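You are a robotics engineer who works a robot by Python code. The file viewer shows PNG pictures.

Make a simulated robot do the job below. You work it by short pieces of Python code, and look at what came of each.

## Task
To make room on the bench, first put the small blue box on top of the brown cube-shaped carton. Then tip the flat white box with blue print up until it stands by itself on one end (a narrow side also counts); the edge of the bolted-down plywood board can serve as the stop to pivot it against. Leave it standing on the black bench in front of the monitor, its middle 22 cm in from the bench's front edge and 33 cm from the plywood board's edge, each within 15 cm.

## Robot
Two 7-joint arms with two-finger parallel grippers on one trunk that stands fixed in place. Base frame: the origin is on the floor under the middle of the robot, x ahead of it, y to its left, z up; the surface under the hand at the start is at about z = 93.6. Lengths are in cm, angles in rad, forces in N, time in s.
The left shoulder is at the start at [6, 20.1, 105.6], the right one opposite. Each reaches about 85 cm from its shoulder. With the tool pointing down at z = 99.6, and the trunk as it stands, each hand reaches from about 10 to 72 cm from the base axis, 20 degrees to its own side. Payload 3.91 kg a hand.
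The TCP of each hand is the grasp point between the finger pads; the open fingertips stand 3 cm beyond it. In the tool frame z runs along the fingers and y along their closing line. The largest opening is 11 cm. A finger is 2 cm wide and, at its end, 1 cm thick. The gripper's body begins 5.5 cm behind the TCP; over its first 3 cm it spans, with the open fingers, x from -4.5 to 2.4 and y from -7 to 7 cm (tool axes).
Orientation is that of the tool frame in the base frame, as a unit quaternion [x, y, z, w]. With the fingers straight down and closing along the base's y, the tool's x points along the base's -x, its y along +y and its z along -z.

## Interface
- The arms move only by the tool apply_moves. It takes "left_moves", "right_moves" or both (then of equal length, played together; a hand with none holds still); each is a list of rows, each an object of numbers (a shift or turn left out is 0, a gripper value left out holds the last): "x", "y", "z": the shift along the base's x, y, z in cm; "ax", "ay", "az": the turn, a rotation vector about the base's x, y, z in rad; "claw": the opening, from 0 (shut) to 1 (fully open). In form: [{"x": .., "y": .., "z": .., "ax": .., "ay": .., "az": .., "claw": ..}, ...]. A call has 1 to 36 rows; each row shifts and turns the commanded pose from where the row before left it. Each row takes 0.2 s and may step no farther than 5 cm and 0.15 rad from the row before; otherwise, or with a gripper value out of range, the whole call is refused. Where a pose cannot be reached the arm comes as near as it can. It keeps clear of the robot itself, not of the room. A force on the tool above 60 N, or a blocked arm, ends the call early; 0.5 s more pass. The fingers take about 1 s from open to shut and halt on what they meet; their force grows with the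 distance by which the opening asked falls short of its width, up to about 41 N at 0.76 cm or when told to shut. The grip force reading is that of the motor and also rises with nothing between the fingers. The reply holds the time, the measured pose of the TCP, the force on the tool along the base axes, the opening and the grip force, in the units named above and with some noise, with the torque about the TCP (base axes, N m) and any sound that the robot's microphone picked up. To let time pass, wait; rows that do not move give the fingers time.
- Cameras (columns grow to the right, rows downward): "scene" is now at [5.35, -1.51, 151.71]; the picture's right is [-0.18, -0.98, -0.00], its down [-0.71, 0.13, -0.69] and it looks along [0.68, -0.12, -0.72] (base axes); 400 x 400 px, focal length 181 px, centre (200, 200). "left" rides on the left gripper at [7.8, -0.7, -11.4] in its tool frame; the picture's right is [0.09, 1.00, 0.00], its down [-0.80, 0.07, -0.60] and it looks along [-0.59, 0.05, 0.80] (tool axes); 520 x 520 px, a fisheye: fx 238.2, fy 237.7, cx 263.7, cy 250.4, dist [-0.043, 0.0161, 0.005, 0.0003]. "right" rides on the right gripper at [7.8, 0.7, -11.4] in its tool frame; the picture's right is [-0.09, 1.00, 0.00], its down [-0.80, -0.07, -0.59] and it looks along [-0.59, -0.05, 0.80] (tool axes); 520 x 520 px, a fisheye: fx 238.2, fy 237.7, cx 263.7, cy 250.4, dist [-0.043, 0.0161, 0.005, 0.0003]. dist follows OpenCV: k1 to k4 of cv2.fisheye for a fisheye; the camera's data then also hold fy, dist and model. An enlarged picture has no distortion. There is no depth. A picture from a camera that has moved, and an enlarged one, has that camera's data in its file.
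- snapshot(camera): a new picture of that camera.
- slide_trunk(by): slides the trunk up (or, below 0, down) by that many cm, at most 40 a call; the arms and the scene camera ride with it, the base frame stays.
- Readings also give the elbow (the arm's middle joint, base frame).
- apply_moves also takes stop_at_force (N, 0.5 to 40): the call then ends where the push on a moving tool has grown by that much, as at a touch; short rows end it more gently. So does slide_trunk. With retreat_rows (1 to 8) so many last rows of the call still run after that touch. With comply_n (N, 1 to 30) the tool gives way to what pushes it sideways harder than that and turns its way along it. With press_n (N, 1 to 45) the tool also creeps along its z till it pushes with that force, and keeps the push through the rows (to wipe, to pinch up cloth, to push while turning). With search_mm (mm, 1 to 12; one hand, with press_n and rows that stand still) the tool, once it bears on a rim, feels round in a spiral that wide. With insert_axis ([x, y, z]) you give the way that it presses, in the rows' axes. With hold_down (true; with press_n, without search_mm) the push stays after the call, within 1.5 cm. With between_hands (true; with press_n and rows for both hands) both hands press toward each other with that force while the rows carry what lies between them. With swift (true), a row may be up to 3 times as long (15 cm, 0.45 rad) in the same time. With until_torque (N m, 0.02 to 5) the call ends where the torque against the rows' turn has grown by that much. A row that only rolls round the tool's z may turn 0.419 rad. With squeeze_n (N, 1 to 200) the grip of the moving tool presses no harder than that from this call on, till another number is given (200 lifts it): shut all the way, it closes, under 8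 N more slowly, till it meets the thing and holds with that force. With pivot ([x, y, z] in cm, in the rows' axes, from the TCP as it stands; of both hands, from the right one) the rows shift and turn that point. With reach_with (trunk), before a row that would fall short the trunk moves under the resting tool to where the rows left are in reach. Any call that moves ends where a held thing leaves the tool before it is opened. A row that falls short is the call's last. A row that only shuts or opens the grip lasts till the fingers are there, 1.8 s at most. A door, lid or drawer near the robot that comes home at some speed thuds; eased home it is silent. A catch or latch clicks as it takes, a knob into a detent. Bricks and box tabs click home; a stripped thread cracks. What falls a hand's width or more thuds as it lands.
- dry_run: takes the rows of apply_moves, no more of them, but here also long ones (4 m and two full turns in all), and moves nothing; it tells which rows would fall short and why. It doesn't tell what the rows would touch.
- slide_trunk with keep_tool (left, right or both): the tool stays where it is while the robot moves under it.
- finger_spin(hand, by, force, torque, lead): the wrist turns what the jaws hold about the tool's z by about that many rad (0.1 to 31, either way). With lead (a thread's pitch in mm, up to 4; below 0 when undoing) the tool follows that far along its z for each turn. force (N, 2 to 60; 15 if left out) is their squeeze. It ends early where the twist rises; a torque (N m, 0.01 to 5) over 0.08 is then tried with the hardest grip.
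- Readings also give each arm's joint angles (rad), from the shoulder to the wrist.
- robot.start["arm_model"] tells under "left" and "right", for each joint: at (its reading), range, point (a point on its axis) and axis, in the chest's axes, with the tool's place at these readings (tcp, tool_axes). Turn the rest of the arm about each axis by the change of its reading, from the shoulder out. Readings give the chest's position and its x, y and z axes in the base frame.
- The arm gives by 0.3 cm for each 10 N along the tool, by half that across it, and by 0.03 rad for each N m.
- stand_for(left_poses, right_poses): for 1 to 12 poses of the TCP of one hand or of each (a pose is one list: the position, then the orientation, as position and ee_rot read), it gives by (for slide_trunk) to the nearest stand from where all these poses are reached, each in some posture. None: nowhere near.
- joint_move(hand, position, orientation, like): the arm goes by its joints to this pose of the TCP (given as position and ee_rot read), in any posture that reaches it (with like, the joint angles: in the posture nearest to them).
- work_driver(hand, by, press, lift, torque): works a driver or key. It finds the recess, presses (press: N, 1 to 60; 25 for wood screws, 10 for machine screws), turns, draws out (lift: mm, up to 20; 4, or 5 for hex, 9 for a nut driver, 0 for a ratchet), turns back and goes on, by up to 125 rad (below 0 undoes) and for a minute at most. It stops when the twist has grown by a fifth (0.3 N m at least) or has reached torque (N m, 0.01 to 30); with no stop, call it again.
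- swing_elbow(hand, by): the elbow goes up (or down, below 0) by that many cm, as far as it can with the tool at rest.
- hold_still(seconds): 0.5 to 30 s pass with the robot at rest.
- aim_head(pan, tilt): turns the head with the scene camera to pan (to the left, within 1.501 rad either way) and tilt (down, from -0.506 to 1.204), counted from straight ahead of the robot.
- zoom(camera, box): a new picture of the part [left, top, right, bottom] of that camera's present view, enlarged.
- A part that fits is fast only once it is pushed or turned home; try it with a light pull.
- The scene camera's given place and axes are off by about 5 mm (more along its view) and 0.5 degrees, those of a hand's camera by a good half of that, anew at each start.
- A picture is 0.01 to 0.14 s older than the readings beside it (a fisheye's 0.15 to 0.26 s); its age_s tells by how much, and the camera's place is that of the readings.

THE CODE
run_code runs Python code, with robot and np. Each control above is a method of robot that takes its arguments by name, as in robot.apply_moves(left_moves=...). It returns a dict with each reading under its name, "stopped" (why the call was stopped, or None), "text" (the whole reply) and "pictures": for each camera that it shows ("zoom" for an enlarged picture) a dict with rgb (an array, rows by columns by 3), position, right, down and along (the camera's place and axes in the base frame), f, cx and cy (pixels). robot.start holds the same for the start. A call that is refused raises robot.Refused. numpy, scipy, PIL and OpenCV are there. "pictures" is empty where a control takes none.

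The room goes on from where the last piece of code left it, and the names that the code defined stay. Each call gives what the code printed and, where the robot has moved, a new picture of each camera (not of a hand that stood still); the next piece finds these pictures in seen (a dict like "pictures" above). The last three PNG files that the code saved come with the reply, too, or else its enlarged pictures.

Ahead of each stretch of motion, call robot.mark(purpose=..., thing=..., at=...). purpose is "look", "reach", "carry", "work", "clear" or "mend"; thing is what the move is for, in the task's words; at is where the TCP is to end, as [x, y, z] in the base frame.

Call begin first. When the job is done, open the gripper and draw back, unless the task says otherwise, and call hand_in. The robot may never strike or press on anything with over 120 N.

Request:
begin()

```text
The code runs in /workdir/runs/start0.
time: 0.0
left_position: [36.88, 7.75, 122.54]
left_ee_rot: [0.0, 1.0, 0.0, -0.001]
left_wrist_force: [-0.8, 1.0, 0.2]
left_wrist_torque: [0.01, 0.0, 0.02]
left_gripper_width: 11.01
left_gripper_force: 0.1
left_joint angles: [-0.651, 0.244, 0.03, 1.384, -0.281, 1.731, 0.665]
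left_elbow: [12.35, 26.66, 138.32]
right_position: [38.27, -22.8, 125.09]
right_ee_rot: [0.0, 1.0, 0.0, -0.001]
right_wrist_force: [-0.2, 0.4, 0.5]
right_wrist_torque: [0.02, 0.01, 0.01]
right_gripper_width: 11.01
right_gripper_force: 0.1
right_joint angles: [-0.007, 0.103, 0.375, 1.318, -0.375, 1.845, 0.3]
right_elbow: [9.49, -31.62, 137.39]
trunk travel left (down, up): [-50.0, 9.0]
chest position: [0.2, 0.04, 105.58]
chest axes: [[1.0, 0.0004, -0.0013], [-0.0004, 1.0, 0.0003], [0.0013, -0.0003, 1.0]]
head pan, tilt: [-0.178, 0.805]
at 0 s; pictures: scene, right, left
```

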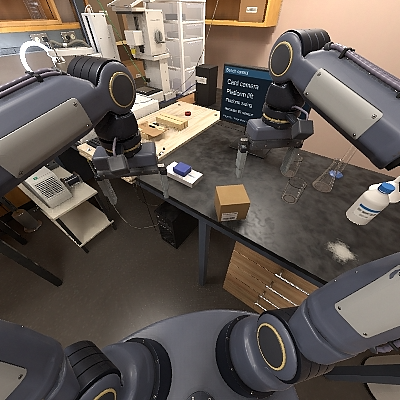

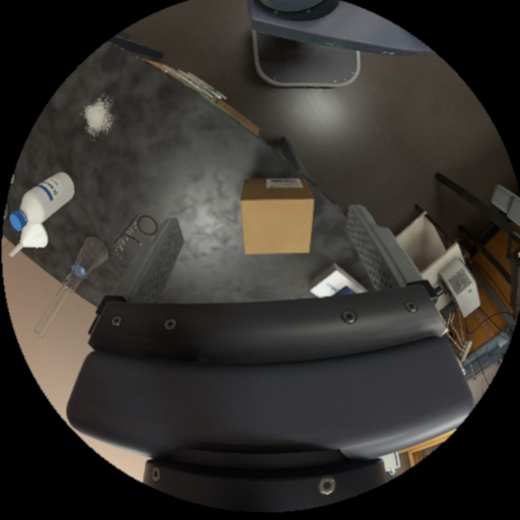

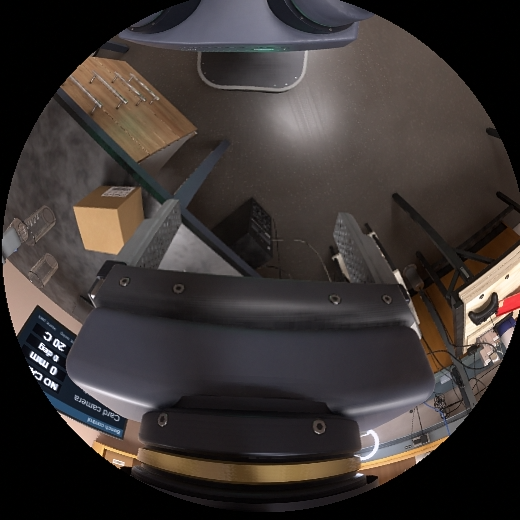

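```python
from PIL import Image
import cv2
print(robot.start.keys())
print({k:v for k,v in robot.start['pictures']['scene'].items() if k!='rgb'})
z=robot.zoom(camera='scene',box=[130,80,270,220])
print(z.keys(), {k:v for k,v in z['pictures']['zoom'].items() if k!='rgb'}, z['pictures']['zoom']['rgb'].shape)
z2=robot.zoom(camera='scene',box=[150,140,217,207])
z3=robot.zoom(camera='scene',box=[60,30,330,300])
print(robot.start['arm_model'])
```

```text
dict_keys(['stopped', 'text', 'time', 'left_position', 'left_ee_rot', 'left_wrist_force', 'left_wrist_torque', 'left_gripper_width', 'left_gripper_force', 'left_joint angles', 'left_elbow', 'right_position', 'right_ee_rot', 'right_wrist_force', 'right_wrist_torque', 'right_gripper_width', 'right_gripper_force', 'right_joint angles', 'right_elbow', 'trunk travel left (down, up)', 'chest position', 'chest axes', 'head pan, tilt', 'pictures', 'arm_model'])
{'position': array([  5.35,  -1.51, 151.71]), 'right': array([-1.764e-01, -9.843e-01, -1.000e-04]), 'down': array([-0.7105,  0.1274, -0.692 ]), 'along': array([ 0.6812, -0.122 , -0.7219]), 'f': 180.7, 'cx': 200.0, 'cy': 200.0, 'age_s': 0.038}
dict_keys(['stopped', 'text', '2.86 times; it has an f, cx and cy of its own', 'pictures']) {'position': array([  5.35,  -1.51, 151.71]), 'right': array([-1.764e-01, -9.843e-01, -1.000e-04]), 'down': array([-0.7105,  0.1274, -0.692 ]), 'along': array([ 0.6812, -0.122 , -0.7219]), 'f': 516.3, 'cx': 200.0, 'cy': 342.9, 'age_s': 0.038} (400, 400, 3)
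{'left': {'at': [-0.65031, 0.24522, 0.0288, 1.3837, -0.281, 1.73172, 0.66462], 'range': [[-2.25147, 2.25147], [-1.46608, 2.05949], [-2.56563, 2.56563], [0.03491, 2.6529], [-2.86234, 2.86234], [-2.00713, 2.00713], [-3.00197, 3.00197]], 'point': [[5.88, 14.65, -15.09], [5.86, 20.18, 0.02], [7.81, 22.15, 9.78], [12.35, 26.77, 32.53], [20.11, 20.69, 34.15], [36.59, 7.78, 37.58], [36.6, 7.78, 30.58]], 'axis': [[-0.0012, 0.3432, 0.9393], [0.6057, 0.7476, -0.2724], [-0.192, -0.1949, -0.9619], [0.6278, 0.729, -0.273], [-0.7769, 0.6085, -0.1617], [0.6165, 0.7874, 0.0007], [-0.0016, 0.0004, 1.0]], 'slides': [False, False, False, False, False, False, False], 'tcp': [36.63, 7.77, 17.08], 'tool_axes': [[-1.0, -0.0004, -0.0016], [-0.0004, 1.0, -0.0003], [0.0016, -0.0004, -1.0]]}, 'right': {'at': [-0.00681, 0.10263, 0.37507, 1.31825, -0.37559, 1.84429, 0.30107], 'range': [[-2.25147, 2.25147], [-1.46608, 2.05949], [-2.56563, 2.56563], [0.03491, 2.6529], [-2.86234, 2.86234], [-2.00713, 2.00713], [-3.00197, 3.00197]], 'point': [[5.88, -14.59, -15.08], [5.86, -20.1, 0.04], [6.89, -23.55, 9.52], [9.29, -31.6, 31.64], [18.46, -28.75, 34.35], [37.96, -22.69, 40.11], [37.97, -22.69, 33.11]], 'axis': [[0.0012, 0.3426, -0.9395], [-0.0072, 0.9395, 0.3426], [0.1013, -0.3401, 0.9349], [-0.3712, 0.859, 0.3527], [0.9191, 0.2857, 0.2716], [-0.2967, 0.955, -0.0003], [0.0015, 0.0002, -1.0]], 'slides': [False, False, False, False, False, False, False], 'tcp': [37.99, -22.69, 19.61], 'tool_axes': [[-1.0, -0.0003, -0.0015], [-0.0003, 1.0, 0.0001], [0.0015, 0.0002, -1.0]]}}
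at 0 s; pictures: 002_zoom.png, 003_zoom.png, 004_zoom.png
```

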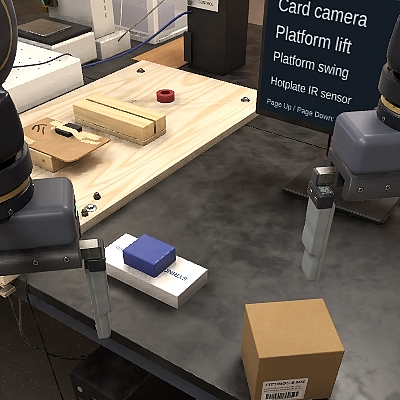

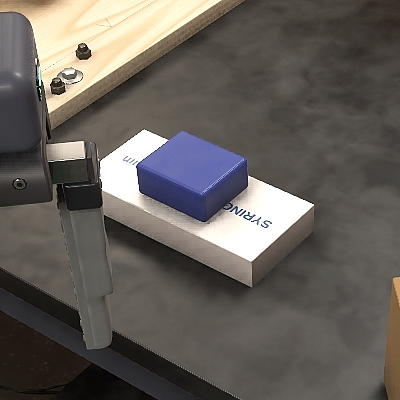

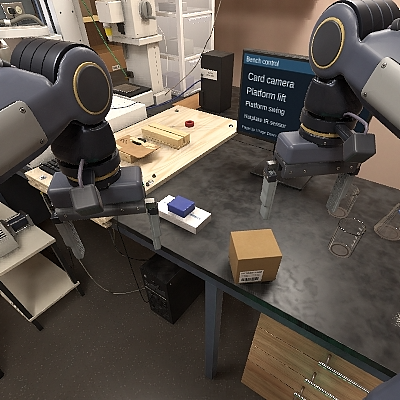

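```python
def ray(p,u,v):
    x=(u-p['cx'])/p['f']; y=(v-p['cy'])/p.get('fy',p['f'])
    if p.get('dist') is not None:
        K=np.array([[p['f'],0,p['cx']],[0,p.get('fy',p['f']),p['cy']],[0,0,1]])
        x,y=cv2.fisheye.undistortPoints(np.array([[[u,v]]],float),K,np.array(p['dist'],float))[0,0]
    d=np.array(p['along'])+x*np.array(p['right'])+y*np.array(p['down'])
    return d/np.linalg.norm(d)
def hit(p,u,v,zz):
    d=ray(p,u,v); o=np.array(p['position']); return o+d*(zz-o[2])/d[2]
def proj(p,P):
    d=np.array(P)-np.array(p['position']); c=np.array([d@p['right'],d@p['down'],d@p['along']])
    if p.get('dist') is not None:
        r=np.hypot(c[0],c[1]); th=np.arctan2(r,c[2]); k=p['dist']
        td=th*(1+k[0]*th**2+k[1]*th**4+k[2]*th**6+k[3]*th**8)
        return np.array([p['cx']+p['f']*td*c[0]/r,p['cy']+p.get('fy',p['f'])*td*c[1]/r])
    return np.array([p['cx']+p['f']*c[0]/c[2],p['cy']+p['f']*c[1]/c[2]])
def tri(obs):
    A=np.zeros((3,3));b=np.zeros(3)
    for p,u,v in obs:
        d=ray(p,u,v);M=np.eye(3)-np.outer(d,d);A+=M;b+=M@np.array(p['position'])
    P=np.linalg.solve(A,b)
    return P,[np.round(proj(p,P)-[u,v],1) for p,u,v in obs]
def up(p,name,s=2.5,box=None):
    im=Image.fromarray(p['rgb'])
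    if box: im=im.crop(box)
    im=im.resize((int(im.width*s),int(im.height*s)),Image.LANCZOS); im.save(name)
np.set_printoptions(precision=2,suppress=True)
Z1=z['pictures']['zoom'];Z2=z2['pictures']['zoom'];Z3=z3['pictures']['zoom']
up(Z2,'a.png');up(Z1,'b.png')
print({k:v for k,v in robot.start['pictures']['right'].items() if k!='rgb'})
zr=robot.zoom(camera='right',box=[220,150,390,320])['pictures']['zoom']
up(zr,'c.png',2)
print({k:v for k,v in zr.items() if k!='rgb'})
```

```text
{'position': array([ 30.4 , -22.08, 136.34]), 'right': array([ 0.09,  1.  , -0.  ]), 'down': array([ 0.8 , -0.07,  0.59]), 'along': array([ 0.59, -0.05, -0.8 ]), 'f': 238.2, 'cx': 263.7, 'cy': 250.4, 'fy': 237.7, 'dist': array([-0.04,  0.02,  0.01,  0.  ]), 'model': 'fisheye', 'age_s': 0.204}
{'position': array([ 30.4 , -22.08, 136.34]), 'right': array([ 0.09,  1.  , -0.  ]), 'down': array([ 0.8 , -0.07,  0.59]), 'along': array([ 0.59, -0.05, -0.8 ]), 'f': 609.0, 'cx': 124.3, 'cy': 312.4, 'age_s': 0.204}
at 0 s; pictures: a.png, b.png, c.png
```

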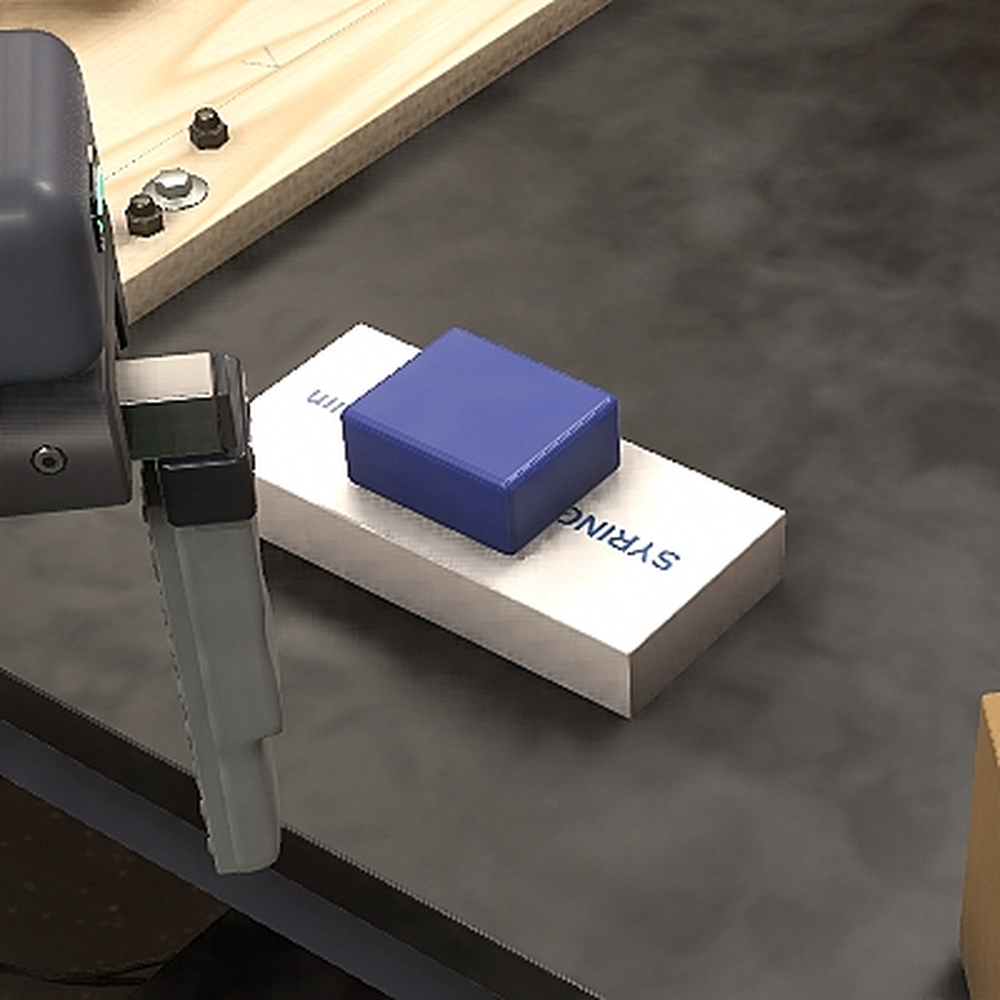

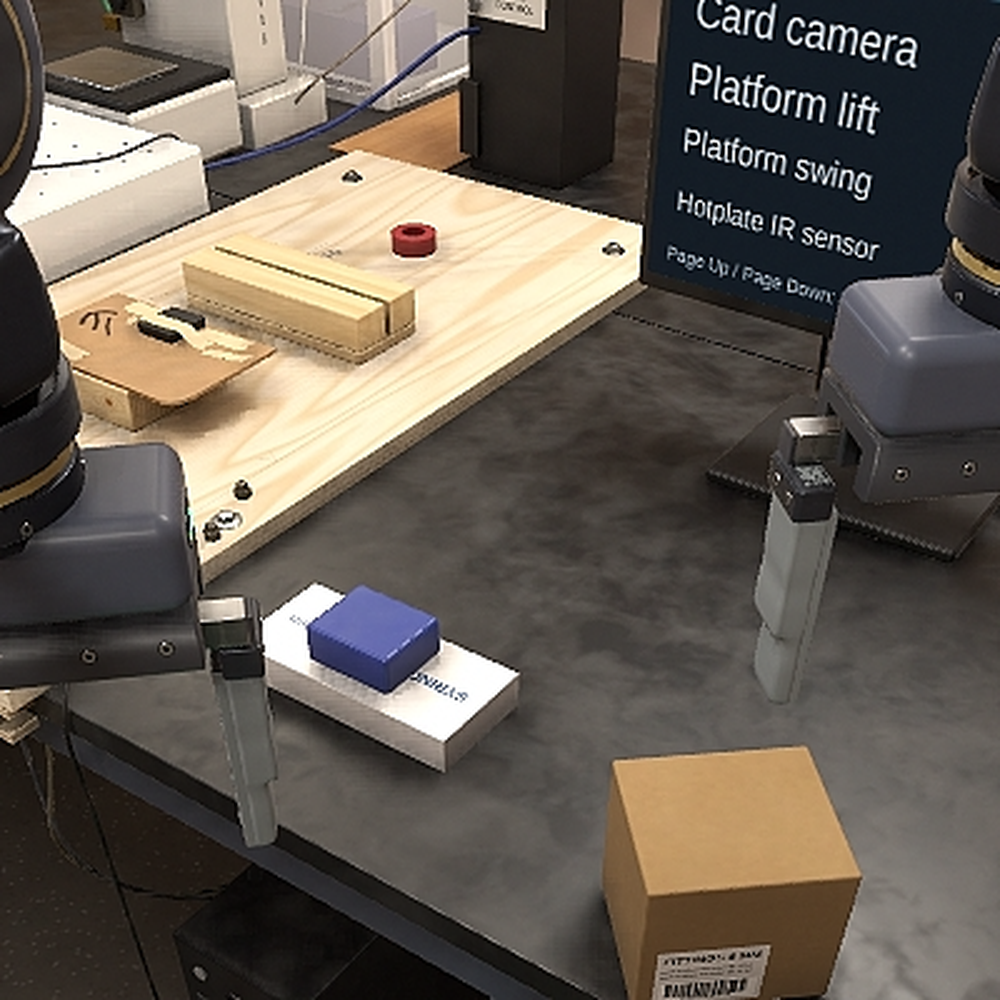

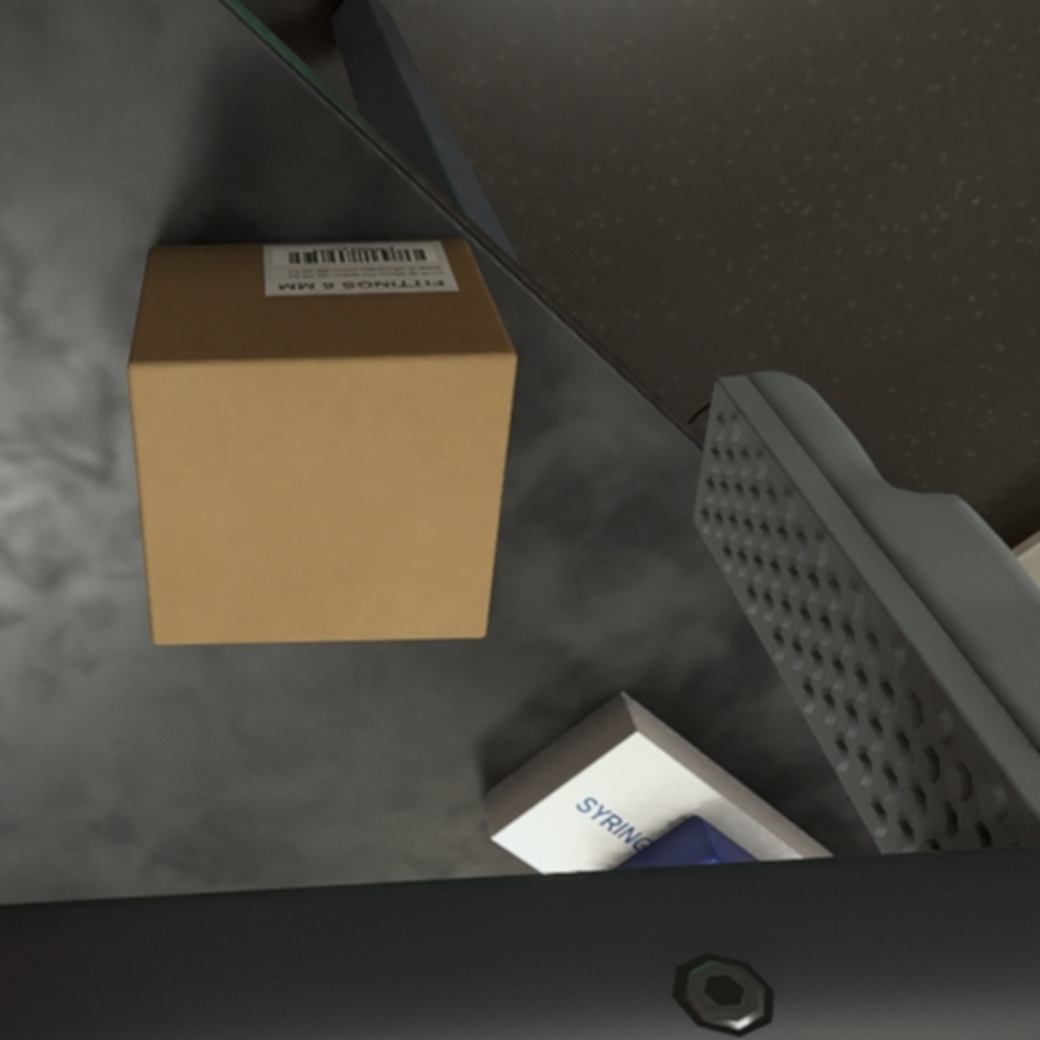

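```python
a=lambda u,v:(Z2,u/2.5-.3,v/2.5-.3)
b=lambda u,v:(Z1,u/2.5-.3,v/2.5-.3)
c=lambda u,v:(zr,u/2-.25,v/2-.25)
print('white top near',tri([a(630,655),c(637,731)]))
print('white bot near',tri([a(630,718),c(623,692)]))
print('white top right',tri([a(786,511),c(491,838)]))
print('carton top',tri([b(645,893),c(517,354)]),tri([b(861,877),c(129,364)]),tri([b(807,747),c(154,644)]),tri([b(612,760),c(486,637)]),sep='\n')
print('blue bot near',tri([a(510,554),c(697,815)]))
for zz in (93.6,):
    print('white bot',hit(*a(630,718),zz),hit(*a(783,576),zz),hit(*a(262,540),zz))
    print('front edge',hit(*a(0,668),zz),hit(*a(600,998),zz), hit(*c(240,0),zz),hit(*c(700,440),zz))
    print('ply bottom',hit(*a(132,322),zz),hit(*a(610,0),zz),hit(*b(642,288),zz))
    print('monitor base',hit(*b(708,476),zz),hit(*b(958,560),zz))
for zz in (96,96.5,97):
    print(zz,'white top',[hit(*a(*q),zz) for q in [(630,655),(786,511),(361,323)]])
for zz in (99,99.5,100):
    print(zz,'blue top',[hit(*a(*q),zz) for q in [(510,488),(618,397),(455,326),(342,415)]])
```

```text
white top near (array([65.43, -8.89, 98.54]), [array([2.1, 4.6]), array([1.9, 4.1])])
white bot near (array([65.44, -8.83, 96.  ]), [array([2.3, 4.5]), array([1.9, 4. ])])
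white top right (array([ 71.35, -14.73,  98.5 ]), [array([1.9, 4.8]), array([1.6, 4.3])])
carton top
(array([ 44.85, -15.87, 105.69]), [array([2.1, 2.2]), array([4.2, 5.3])])
(array([ 43.95, -26.32, 105.99]), [array([1.8, 1.1]), array([3.6, 3. ])])
(array([ 53.54, -26.98, 105.84]), [array([1.4, 1.5]), array([2.6, 3.3])])
(array([ 54.46, -16.49, 105.63]), [array([1.4, 2.2]), array([2.6, 4.7])])
blue bot near (array([70.4 , -5.89, 98.79]), [array([1.8, 5. ]), array([1.7, 4.4])])
white bot [68.59 -9.05 93.6 ] [ 74.67 -15.16  93.6 ] [79.71  2.01 93.6 ]
front edge [74.57 10.74 93.6 ] [56.94 -6.45 93.6 ] [ 37.28 -22.98  93.6 ] [54.35 -6.46 93.6 ]
ply bottom [93.61  6.11 93.6 ] [114.76 -15.02  93.6 ] [141.53 -41.43  93.6 ]
monitor base [102.34 -37.22  93.6 ] [ 86.26 -53.2   93.6 ]
96 white top [array([68.86, -9.17, 96.  ]), array([ 75.1 , -15.32,  96.  ]), array([88.45, -2.31, 96.  ])]
96.5 white top [array([68.29, -9.1 , 96.5 ]), array([ 74.48, -15.19,  96.5 ]), array([87.71, -2.3 , 96.5 ])]
97 white top [array([67.72, -9.03, 97.  ]), array([ 73.85, -15.07,  97.  ]), array([86.96, -2.29, 97.  ])]
99 blue top [array([74.04, -6.19, 99.  ]), array([ 78.24, -10.25,  99.  ]), array([83.24, -5.39, 99.  ]), array([78.85, -1.24, 99.  ])]
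99.5 blue top [array([73.39, -6.15, 99.5 ]), array([ 77.55, -10.17,  99.5 ]), array([82.5 , -5.35, 99.5 ]), array([78.15, -1.24, 99.5 ])]
100 blue top [array([ 72.74,  -6.1 , 100.  ]), array([ 76.86, -10.09, 100.  ]), array([ 81.76,  -5.32, 100.  ]), array([ 77.46,  -1.25, 100.  ])]
at 0 s; pictures: none, as the robot has not moved
```

```python
Zc=robot.zoom(camera='scene',box=[198,168,266,236])['pictures']['zoom']; up(Zc,'a.png',2.5)
Zl=robot.zoom(camera='left',box=[55,160,175,280])['pictures']['zoom']; up(Zl,'b.png',2)
Zg=robot.zoom(camera='scene',box=[210,60,400,250])['pictures']['zoom']; up(Zg,'c.png',2.5)
print({k:v for k,v in Zl.items() if k!='rgb'},Zl['rgb'].shape)
```

```text
{'position': array([ 29.09,   6.96, 133.81]), 'right': array([-0.09,  1.  ,  0.  ]), 'down': array([0.8 , 0.07, 0.59]), 'along': array([ 0.59,  0.05, -0.8 ]), 'f': 540.4, 'cx': 733.5, 'cy': 370.7, 'age_s': 0.22} (520, 520, 3)
at 0 s; pictures: a.png, b.png, c.png
```

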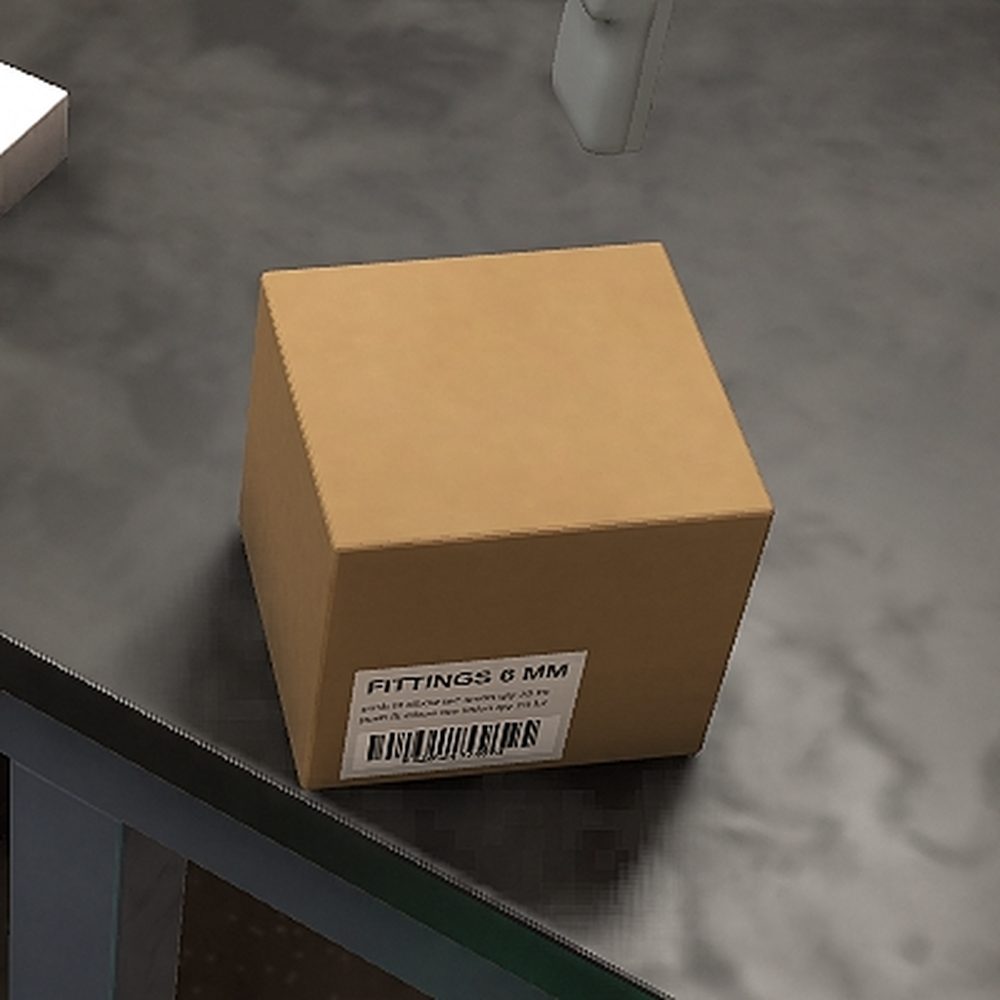

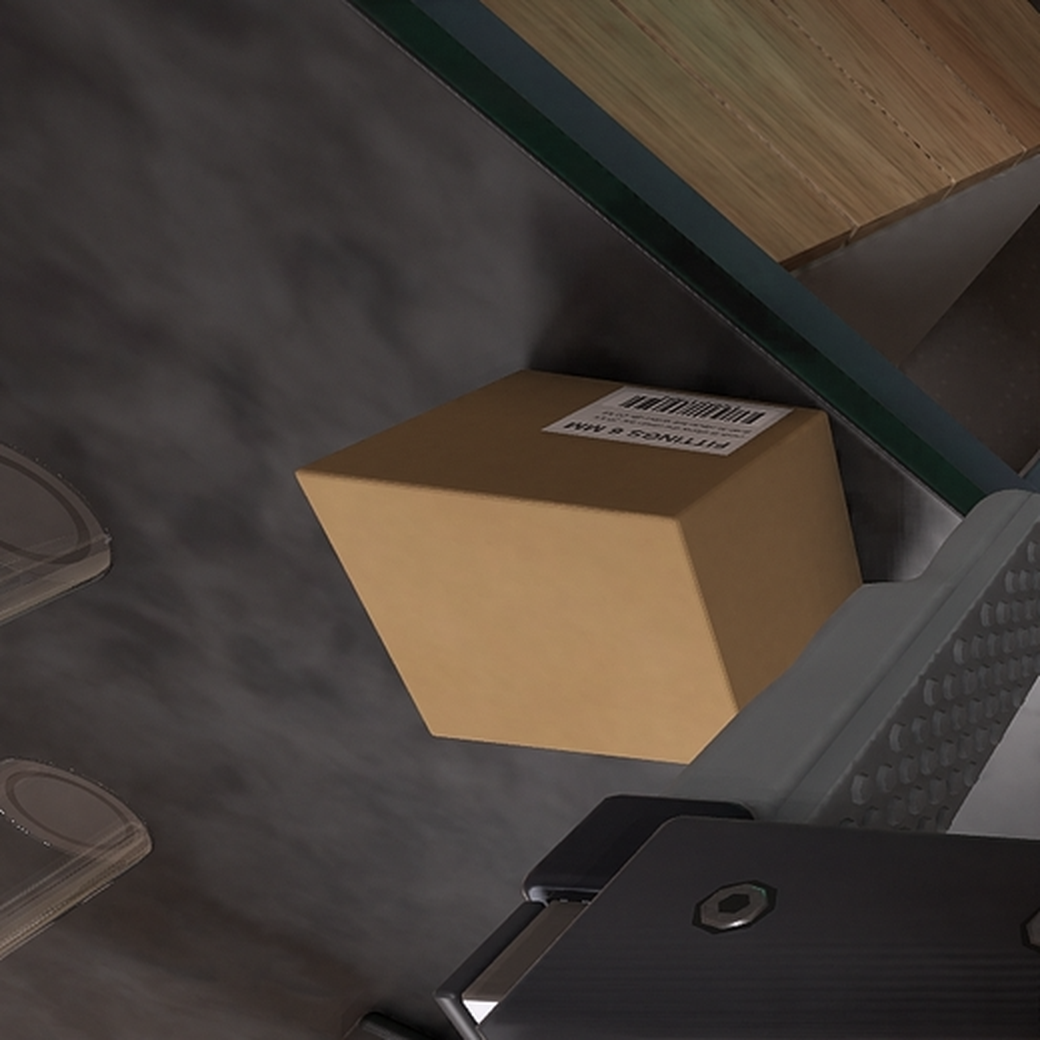

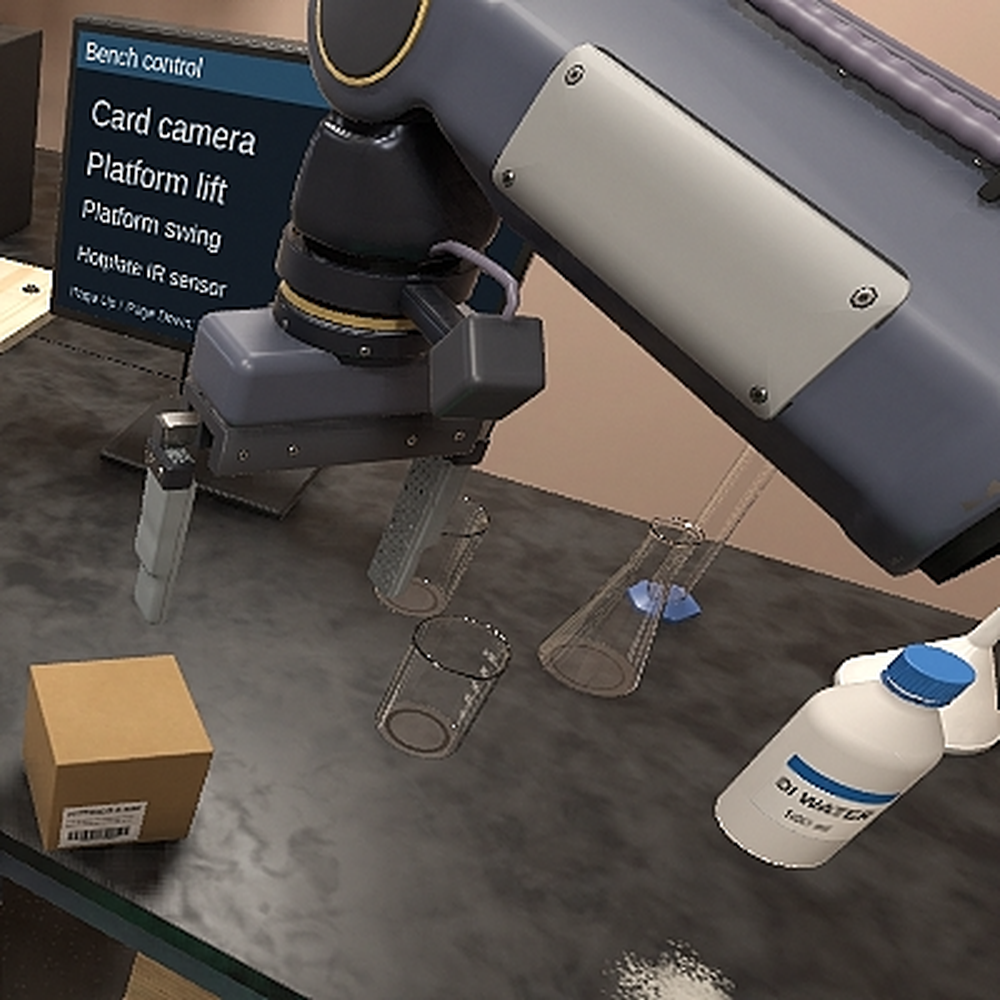

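```python
from scipy.optimize import least_squares
from scipy.spatial.transform import Rotation as R, Slerp
s_=lambda u,v:(Zc,u/2.5-.3,v/2.5-.3)
l_=lambda u,v:(Zl,u/2-.25,v/2-.25)
g_=lambda u,v:(Zg,u/2.5-.3,v/2.5-.3)
cart={'tNL':[s_(335,551),c(517,354),l_(678,519)],'tNR':[s_(775,512),c(129,364),l_(295,472)],
'tFR':[s_(661,241),c(154,644),l_(433,736)],'tFL':[s_(261,272),c(486,637)],
'bNL':[s_(303,790),c(466,239),l_(829,410)],'bNR':[s_(697,755),c(150,246),l_(527,369)]}
for k,o in cart.items(): print(k,tri(o), tri(o[1:])[0] if len(o)>2 else '')
for n,q in dict(beaker=(418,728),beaker2=(410,595),flask=(590,668),bottle=(775,825),cyl=(665,603)).items(): print(n,hit(*g_(*q),93.6))
```

```text
tNL (array([ 45.4 , -15.78, 104.13]), [array([-4.7, 12.6]), array([0.2, 2.5]), array([-9. ,  8.2])]) [ 45.41 -15.68 103.35]
tNR (array([ 45.  , -26.81, 103.75]), [array([-3.7, 13.2]), array([0.6, 4. ]), array([-10.3,   7.5])]) [ 45.02 -26.94 102.87]
tFR (array([ 55.06, -27.51, 103.63]), [array([-3. , 12.7]), array([-0.4,  1.7]), array([-7.2,  9.4])]) [ 55.12 -27.58 102.91]
tFL (array([ 54.43, -16.51, 105.61]), [array([2.5, 4. ]), array([2.3, 4.2])]) 
bNL (array([ 45.39, -15.77,  94.68]), [array([-3.5, 11.8]), array([1.7, 2.8]), array([-7.5,  6.3])]) [ 45.45 -15.74  93.55]
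bNR (array([ 44.97, -26.7 ,  94.14]), [array([-2.3, 12.4]), array([2.3, 4.3]), array([-8.4,  5.6])]) [ 45.03 -26.97  92.88]
beaker [ 54.2  -51.05  93.6 ]
beaker2 [ 71.32 -59.7   93.6 ]
flask [ 58.5  -70.37  93.6 ]
bottle [ 39.56 -72.96  93.6 ]
cyl [ 65.75 -83.62  93.6 ]
at 0 s; pictures: none, as the robot has not moved
```

```python
def corr(p,e):
    # e: 3 shift (cam axes), 3 rot (cam axes)
    M=np.array([p['right'],p['down'],p['along']]).T
    q=dict(p); q['position']=np.array(p['position'])+M@e[:3]
    M2=M@R.from_rotvec(e[3:]).as_matrix()
    q['right'],q['down'],q['along']=M2.T
    return q
def corner(bx,s):
    # bx: cx,cy,z0,yaw,L,W,H ; s: (+-1,+-1,0/1)
    cx,cy,z0,yaw,L,W,H=bx
    u=np.array([np.cos(yaw),np.sin(yaw),0]);w=np.array([-np.sin(yaw),np.cos(yaw),0])
    return np.array([cx,cy,z0])+s[0]*L/2*u+s[1]*W/2*w+[0,0,s[2]*H]
OBS=[]
sg={'tNL':(-1,1,1),'tNR':(-1,-1,1),'tFR':(1,-1,1),'tFL':(1,1,1),'bNL':(-1,1,0),'bNR':(-1,-1,0)}
for k,o in cart.items():
    for cam,ob in zip(('scene','right','left'),o): OBS.append(('carton',sg[k],cam,ob))
OBS+=[('carton',(1,1,0),'scene',s_(239,527))]
OBS+=[('white',(-1,1,1),'scene',a(630,655)),('white',(-1,1,0),'scene',a(630,718)),('white',(-1,-1,1),'scene',a(786,511)),('white',(-1,-1,0),'scene',a(783,576)),('white',(1,-1,1),'scene',a(361,323)),
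('white',(-1,1,1),'right',c(637,731)),('white',(-1,1,0),'right',c(623,692)),('white',(-1,-1,1),'right',c(491,838)),('white',(-1,-1,0),'right',c(484,797))]
OBS+=[('blue',(-1,1,1),'scene',a(510,487)),('blue',(-1,-1,1),'scene',a(620,396)),('blue',(1,-1,1),'scene',a(455,325)),('blue',(1,1,1),'scene',a(340,414)),('blue',(-1,1,0),'scene',a(511,556)),('blue',(-1,-1,0),'scene',a(620,465)),('blue',(1,1,0),'scene',a(349,483)),('blue',(-1,1,0),'right',c(697,815))]
def unpack(x):
    zb=x[0]; B={'carton':np.r_[x[1:3],zb,x[3:7]],'white':np.r_[x[7:9],zb,x[9:13]],'blue':np.r_[x[13:15],zb+x[12],x[15:19]]}
    E={'scene':x[19:25],'right':x[25:31],'left':x[31:37]}
    return zb,B,E
def res(x):
    zb,B,E=unpack(x); r=[(zb-93.6)/0.3]
    for n,s,cam,(p,u,v) in OBS:
        r+=list((proj(corr(p,E[cam]),corner(B[n],s))-[u,v])/1.0)
    r+=list(E['scene']/[.4,.4,.7,.007,.007,.007])
    for h in('right','left'): r+=list(E[h]/[.25,.25,.35,.005,.005,.005])
    return np.array(r)
x0=np.r_[93.6,50,-21,-.05,10,11,10, 78,-5,.78,18,8.7,2.7, 78,-5,.78,7,5.8,2.7,np.zeros(18)]
sol=least_squares(res,x0); zb,B,E=unpack(sol.x)
np.set_printoptions(precision=3,suppress=True)
print(zb,B,E,np.abs(sol.fun).max(),sep='\n')
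print(np.sqrt(np.diag(np.linalg.inv(sol.jac.T@sol.jac)))[:19])
def H(ob,cam,zz): return hit(corr(ob[0],E[cam]),ob[1],ob[2],zz)
print('front',H(a(0,668),'scene',zb),H(a(600,998),'scene',zb),H(s_(0,632),'scene',zb),H(s_(672,998),'scene',zb),H(l_(350,0),'left',zb),H(l_(965,517),'left',zb))
print('ply',H(a(132,322),'scene',zb),H(a(610,0),'scene',zb),H(b(642,288),'scene',zb))
print('mon',H(b(708,476),'scene',zb),H(b(958,560),'scene',zb))
```

```text
93.75547509921807
{'carton': array([ 49.971, -21.765,  93.755,  -0.056,   9.875,  10.918,   9.852]), 'white': array([75.767, -5.332, 93.755,  0.784, 18.04 ,  8.473,  2.686]), 'blue': array([76.019, -5.342, 96.442,  0.793,  6.73 ,  5.838,  2.77 ])}
{'scene': array([-0.219,  0.484, -0.249, -0.01 ,  0.002, -0.004]), 'right': array([-0.133, -0.129,  0.636,  0.003, -0.   , -0.002]), 'left': array([ 0.023,  0.254, -0.455,  0.   , -0.004, -0.001])}
2.07438723099753
[0.268 0.269 0.228 0.004 0.087 0.083 0.087 0.441 0.263 0.007 0.207 0.1
 0.077 0.444 0.26  0.01  0.092 0.093 0.075]
front [72.156 10.796 93.755] [55.072 -6.115 93.755] [52.276 -8.988 93.755] [ 37.581 -23.657  93.755] [ 33.438 -27.524  93.755] [ 49.399 -11.759  93.755]
ply [90.556  6.253 93.755] [110.931 -14.332  93.755] [136.544 -39.886  93.755]
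mon [ 99.159 -36.104  93.755] [ 83.737 -51.947  93.755]
at 0 s; pictures: none, as the robot has not moved
```

```python
AM=robot.start['arm_model']['right']
def fk(q,chest=np.array([0.2,0.04,105.58])):
    Rm=np.eye(3);t=np.zeros(3);pts=[]
    for i in range(7):
        p=np.array(AM['point'][i]);ax=np.array(AM['axis'][i]);ax=ax/np.linalg.norm(ax)
        pts.append(Rm@p+t+chest)
        Ri=R.from_rotvec(ax*(q[i]-AM['at'][i])).as_matrix()
        t=Rm@(p-Ri@p)+t;Rm=Rm@Ri
    return Rm@np.array(AM['tcp'])+t+chest, Rm@np.array(AM['tool_axes']).T, np.array(pts)
def toolR(yaw,th):
    # fingers tilted by th from straight down toward the heading yaw
    return R.from_euler('z',yaw)*R.from_euler('y',-th)*R.from_quat([0,1,0,0])
def mkrows(poses,claws=None):
    rows=[]
    for i in range(1,len(poses)):
        d=poses[i][0]-poses[i-1][0];w=(poses[i][1]*poses[i-1][1].inv()).as_rotvec()
        r=dict(x=float(d[0]),y=float(d[1]),z=float(d[2]),ax=float(w[0]),ay=float(w[1]),az=float(w[2]))
        if claws is not None and claws[i-1] is not None: r['claw']=float(claws[i-1])
        rows.append(r)
    return rows
def ease(n,k=1.0):
    t=np.linspace(0,1,n+1); return (1-k)*t+k*(3*t**2-2*t**3)
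def bez(P,t):
    P=[np.array(p,float) for p in P]
    while len(P)>1: P=[(1-t)*p+t*q for p,q in zip(P[:-1],P[1:])]
    return P[0]
def path(P,R0,R1,n,k=0.8):
    sl=Slerp([0,1],R.concatenate([R0,R1]))
    return [(bez(P,t),sl(min(1,max(0,t)))) for t in ease(n,k)]
def mx(rows): return max(np.linalg.norm([r['x'],r['y'],r['z']]) for r in rows),max(np.linalg.norm([r['ax'],r['ay'],r['az']]) for r in rows)
def cur(r): return np.array(r['right_position']),R.from_quat(r['right_ee_rot'])
p0,R0=cur(robot.start)
Rg=toolR(np.radians(45.3),np.radians(38)); print(Rg.as_matrix())
U=np.array([np.cos(.785),np.sin(.785),0]);V=np.array([U[1],-U[0],0]);Z=np.array([0,0,1.])
pg=np.array([76.0,-5.34,99.9])-1.2*U
pre=pg-8*Rg.as_matrix()[:,2]
rows=mkrows(path([p0,p0+[20,4,-3],pre],R0,Rg,14)+[(pg,Rg)])
d=robot.dry_run(right_moves=rows); print(d)
# white box: grasp, then tip with yaw
def tip_poses(bx,pT,RT,end_xy,dyaw,n,k=0.7):
    cx,cy,z0,yaw,L,W,Hh=bx
    Rb0=R.from_euler('z',yaw); F0=np.array([cx,cy,z0])+Rb0.apply([L/2,0,0])
    loc=Rb0.inv().apply(pT-F0); Rl=Rb0.inv()*RT
    F1=np.r_[end_xy,z0]-R.from_euler('z',yaw+dyaw).apply([Hh/2,0,0])
    out=[]
    for t in ease(n,k):
        Rb=R.from_euler('z',yaw+dyaw*t)*R.from_euler('y',np.pi/2*t); F=F0+(F1-F0)*t
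        out.append((F+Rb.apply(loc),Rb*Rl))
    return out
Rw=toolR(np.radians(45),np.radians(38)); pw=np.array([75.77,-5.33,97.1])-7.5*U
for dy in (70,90,110,130):
    tp=tip_poses(B['white'],pw,Rw,[71.3,-21.2],np.radians(dy),20)
    rows=mkrows([(p0,R0),(pre,Rg)]+tp)
    print(dy,tp[-1][0],robot.dry_run(right_moves=rows)['text'])
```

```text
[[-0.554 -0.711  0.433]
 [-0.56   0.703  0.438]
 [-0.616 -0.    -0.788]]
{'stopped': None, 'text': 'every row is in reach', 'every row is in reach': '', 'pictures': {}}
70 [ 70.467 -19.38  110.272] right hand would fall short: row 8, 9, 10, 11, 12, 13, 14, 15, 16, 17, 18, 19, 20, 21, 22 (row 8: joint 4 at its end (1 is at the shoulder); short by 1.3 cm and 0.07 rad; another posture of the arm reaches the last pose; with reach_with the robot looks for a place from which the rows are in reach)
90 [ 69.895 -19.775 110.272] right hand would fall short: row 7, 8, 9, 10, 11, 12, 13, 14, 15, 16, 17, 18, 19, 20 (row 7: joint 4 at its end (1 is at the shoulder); short by 0.4 cm and 0.017 rad; another posture of the arm reaches the last pose; with reach_with the robot looks for a place from which the rows are in reach)
110 [ 69.492 -20.341 110.272] right hand would fall short: row 7, 8, 9, 10, 11, 12, 13, 14, 15, 16, 17, 18 (row 7: the arm is stretched; short by 1.5 cm and 0.087 rad; another posture of the arm reaches the last pose; with reach_with the robot looks for a place from which the rows are in reach)
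130 [ 69.307 -21.011 110.272] right hand would fall short: row 7, 8, 9, 10, 11, 12, 13, 14, 15, 16, 17 (row 7: joint 4 at its end (1 is at the shoulder); short by 2.3 cm and 0.14 rad; another posture of the arm reaches the last pose; with reach_with the robot looks for a place from which the rows are in reach)
at 0 s; pictures: scene
```

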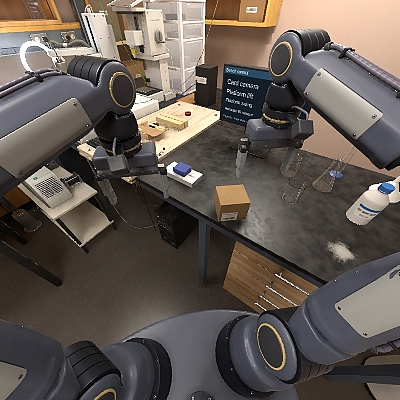

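```python
def tip_poses(bx,pT,RT,end_xy,dyaw,n,ctrl,k=0.7,yp=1.0):
    cx,cy,z0,yaw,L,W,Hh=bx
    Rb0=R.from_euler('z',yaw); F0=np.array([cx,cy,z0])+Rb0.apply([L/2,0,0])
    loc=Rb0.inv().apply(pT-F0); Rl=Rb0.inv()*RT
    F1=np.r_[end_xy,z0]-R.from_euler('z',yaw+dyaw).apply([Hh/2,0,0])
    out=[];feet=[]
    for t in ease(n,k):
        Rb=R.from_euler('z',yaw+dyaw*t**yp)*R.from_euler('y',np.pi/2*t)
        F=bez([F0]+[np.r_[q,z0] for q in ctrl]+[F1],t)
        out.append((F+Rb.apply(loc),Rb*Rl));feet.append(F)
    return out,feet
SH=np.array([6.06,-20.06,105.6])
def wr(po): return po[0]-20.5*po[1].as_matrix()[:,2]
for dy,ctrl,end in [(90,[(70,-2),(60,-12)],(70,-21)),(110,[(68,-3),(58,-12)],(70.5,-21)),(90,[(68,-3),(60,-12)],(69.5,-20.5))]:
    tp,ft=tip_poses(B['white'],pw,Rw,end,np.radians(dy),20,ctrl)
    print(dy,np.round([np.linalg.norm(wr(p)-SH) for p in tp],1))
    print(np.round([np.r_[p[0],f[:2],f@V-43.4] for p,f in zip(tp,ft)][::2],1))
    print(robot.dry_run(right_moves=mkrows([(p0,R0),(pre,Rg)]+tp))['text'])
```

```text
90 [56.  56.5 57.3 58.3 59.6 61.  62.5 63.8 65.  65.7 66.  65.9 65.3 64.2
 62.9 61.3 59.8 58.3 57.  56.  55.3]
[[ 70.5 -10.6  97.1  82.2   1.   13.9]
 [ 69.8 -11.8  98.4  80.4   0.5  13. ]
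 [ 69.  -13.5 100.4  77.5  -0.5  11.7]
 [ 68.4 -15.2 103.   74.   -2.3  10.5]
 [ 68.1 -16.5 105.6  70.6  -4.8   9.9]
 [ 67.9 -17.2 107.8  67.9  -7.9  10.1]
 [ 67.7 -17.4 109.4  66.4 -11.3  11.6]
 [ 67.6 -17.6 110.3  66.4 -14.8  14. ]
 [ 67.7 -18.1 110.6  67.7 -18.   17.2]
 [ 68.2 -18.9 110.5  69.5 -20.5  20.2]
 [ 68.6 -19.6 110.3  70.9 -22.   22.3]]
right hand would fall short: row 11, 12, 13, 14 (row 11: joint 4 at its end (1 is at the shoulder); short by 0.9 cm and 0.105 rad; another posture of the arm reaches the last pose; with reach_with the robot looks for a place from which the rows are in reach)
110 [56.  56.5 57.3 58.5 59.9 61.4 62.9 64.3 65.3 65.9 65.8 65.2 64.  62.4
 60.5 58.4 56.4 54.6 53.2 52.1 51.5]
[[ 70.5 -10.6  97.1  82.2   1.   13.9]
 [ 69.8 -12.1  98.4  80.1   0.4  12.9]
 [ 68.9 -14.2 100.4  76.8  -0.8  11.5]
 [ 68.4 -16.1 103.   72.9  -2.7  10. ]
 [ 68.2 -17.2 105.6  69.2  -5.2   9.2]
 [ 68.1 -17.4 107.8  66.5  -8.2   9.4]
 [ 67.8 -17.1 109.4  65.2 -11.5  10.8]
 [ 67.5 -17.2 110.3  65.7 -14.8  13.5]
 [ 67.6 -17.9 110.6  67.5 -17.8  16.9]
 [ 68.1 -19.1 110.5  69.8 -20.2  20.2]
 [ 68.7 -20.1 110.3  71.7 -21.6  22.5]]
right hand would fall short: row 11, 12, 13 (row 11: joint 4 at its end (1 is at the shoulder); short by 1.3 cm and 0.175 rad; another posture of the arm reaches the last pose; with reach_with the robot looks for a place from which the rows are in reach)
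90 [56.  56.4 57.  57.9 59.  60.3 61.7 63.  64.1 64.9 65.3 65.2 64.7 63.7
 62.4 61.  59.4 58.  56.7 55.6 54.9]
[[ 70.5 -10.6  97.1  82.2   1.   13.9]
 [ 69.6 -11.9  98.4  80.1   0.4  12.9]
 [ 68.4 -13.8 100.4  76.9  -0.8  11.5]
 [ 67.6 -15.6 103.   73.2  -2.7  10.2]
 [ 67.2 -16.9 105.6  69.7  -5.2   9.5]
 [ 67.1 -17.5 107.8  67.1  -8.2   9.8]
 [ 67.1 -17.5 109.4  65.8 -11.5  11.2]
 [ 67.1 -17.5 110.3  65.9 -14.8  13.6]
 [ 67.3 -17.8 110.6  67.2 -17.7  16.7]
 [ 67.7 -18.5 110.5  69.  -20.   19.6]
 [ 68.1 -19.1 110.3  70.4 -21.5  21.6]]
every row is in reach
at 0 s; pictures: scene
```

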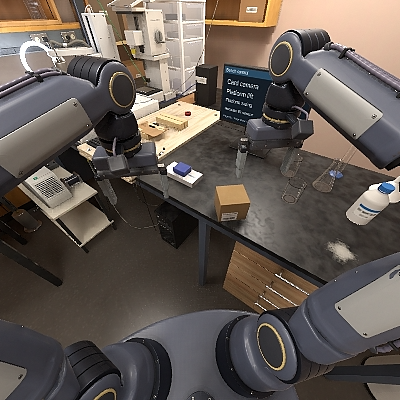

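```python
robot.mark(purpose='reach',thing='small blue box',at=[float(v) for v in pg])
r=robot.slide_trunk(by=8,keep_tool='right'); print(r['text'])
p0,R0=cur(r)
ps=path([p0,p0+[20,4,-3],pre],R0,Rg,13)
rows=mkrows(ps,[None]*6+[0.85]*7); print(mx(rows))
d=robot.dry_run(right_moves=rows)['text']; print(d)
if d.startswith('every'):
    r=robot.apply_moves(right_moves=rows); print(r['text']); CMD=ps[-1]
```

```text
time: 1.7
left_position: [37.01, 7.7, 130.42]
left_ee_rot: [-0.001, 1.0, 0.001, -0.001]
left_wrist_force: [-0.1, -0.4, -0.1]
left_wrist_torque: [-0.03, -0.04, -0.02]
left_gripper_width: 11.01
left_gripper_force: 0.1
left_joint angles: [-0.654, 0.246, 0.023, 1.381, -0.279, 1.735, 0.663]
left_elbow: [12.41, 26.82, 146.08]
right_position: [38.38, -22.81, 124.92]
right_ee_rot: [0.0, 1.0, 0.001, -0.002]
right_wrist_force: [-0.1, -0.2, 0.6]
right_wrist_torque: [0.0, 0.0, 0.0]
right_gripper_width: 11.01
right_gripper_force: 0.0
right_joint angles: [0.038, 0.07, 0.319, 1.59, -0.356, 1.587, 0.293]
right_elbow: [8.39, -31.97, 145.2]
trunk travel left (down, up): [-58.0, 1.0]
chest position: [0.07, -0.04, 113.37]
chest axes: [[1.0, 0.0, -0.0013], [0.0, 1.0, 0.0003], [0.0013, -0.0003, 1.0]]
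head pan, tilt: [-0.178, 0.805]
(np.float64(4.342909124341224), np.float64(0.10993640162556176))
every row is in reach
time: 5.4
left_position: [37.04, 7.71, 130.73]
left_ee_rot: [0.0, 1.0, 0.0, -0.001]
left_wrist_force: [-0.3, 0.0, 0.1]
left_wrist_torque: [-0.01, 0.04, -0.01]
left_gripper_width: 11.01
left_gripper_force: 0.1
left_joint angles: [-0.656, 0.244, 0.024, 1.384, -0.279, 1.733, 0.667]
left_elbow: [12.44, 26.8, 146.22]
right_position: [71.55, -9.63, 106.6]
right_ee_rot: [-0.362, 0.873, 0.126, 0.303]
right_wrist_force: [-0.4, 0.4, 0.5]
right_wrist_torque: [0.03, 0.0, 0.02]
right_gripper_width: 9.42
right_gripper_force: 0.0
right_joint angles: [0.15, 1.002, 0.518, 0.995, -0.447, 0.764, -0.572]
right_elbow: [34.1, -30.3, 129.36]
right joints allow a turn about the tool's z of: [4.189, -2.618]
trunk travel left (down, up): [-58.0, 1.0]
chest position: [0.18, 0.01, 113.64]
chest axes: [[1.0, 0.0, -0.0022], [0.0, 1.0, 0.0002], [0.0022, -0.0002, 1.0]]
head pan, tilt: [-0.178, 0.805]
at 5 s; pictures: scene, right, left
```

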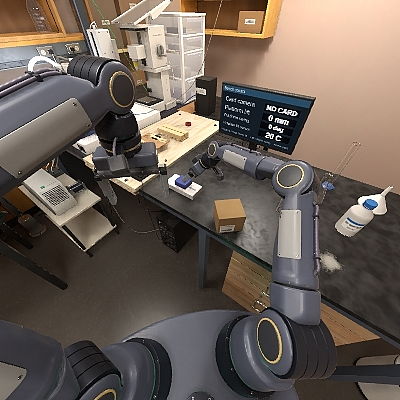

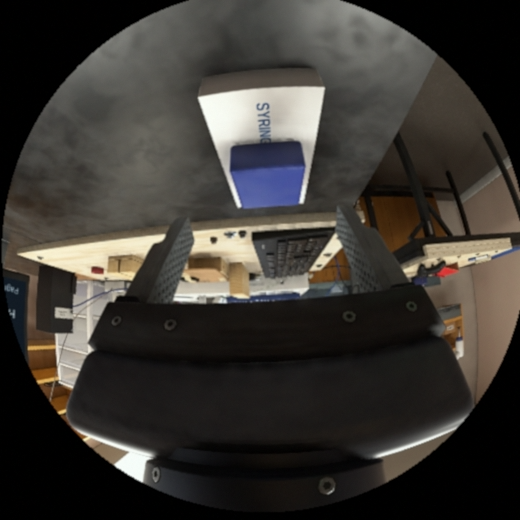

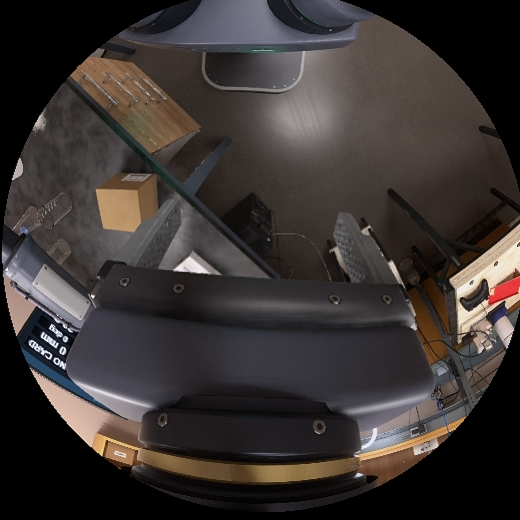

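```python
Zr2=robot.zoom(camera='right',box=[185,60,345,220])['pictures']['zoom']; 
def overlay(p,cam,name,s,names=('white','blue','carton')):
    im=cv2.resize(p['rgb'],None,fx=s,fy=s,interpolation=cv2.INTER_CUBIC).copy()
    for n in names:
        for sx in(-1,1):
            for sy in(-1,1):
                for sz in(0,1):
                    q=(proj(corr(p,E[cam]),corner(B[n],(sx,sy,sz)))+.5)*s-.5
                    if abs(q).max()<5000: cv2.circle(im,(int(q[0]),int(q[1])),3,(255,0,0),-1)
    Image.fromarray(im).save(name)
overlay(Zr2,'right','a.png',2,('white','blue'))
Zs2=robot.zoom(camera='scene',box=[155,150,222,217])['pictures']['zoom']; overlay(Zs2,'scene','b.png',2.5,('white','blue'))
```

```text
at 5 s; pictures: a.png, b.png
```

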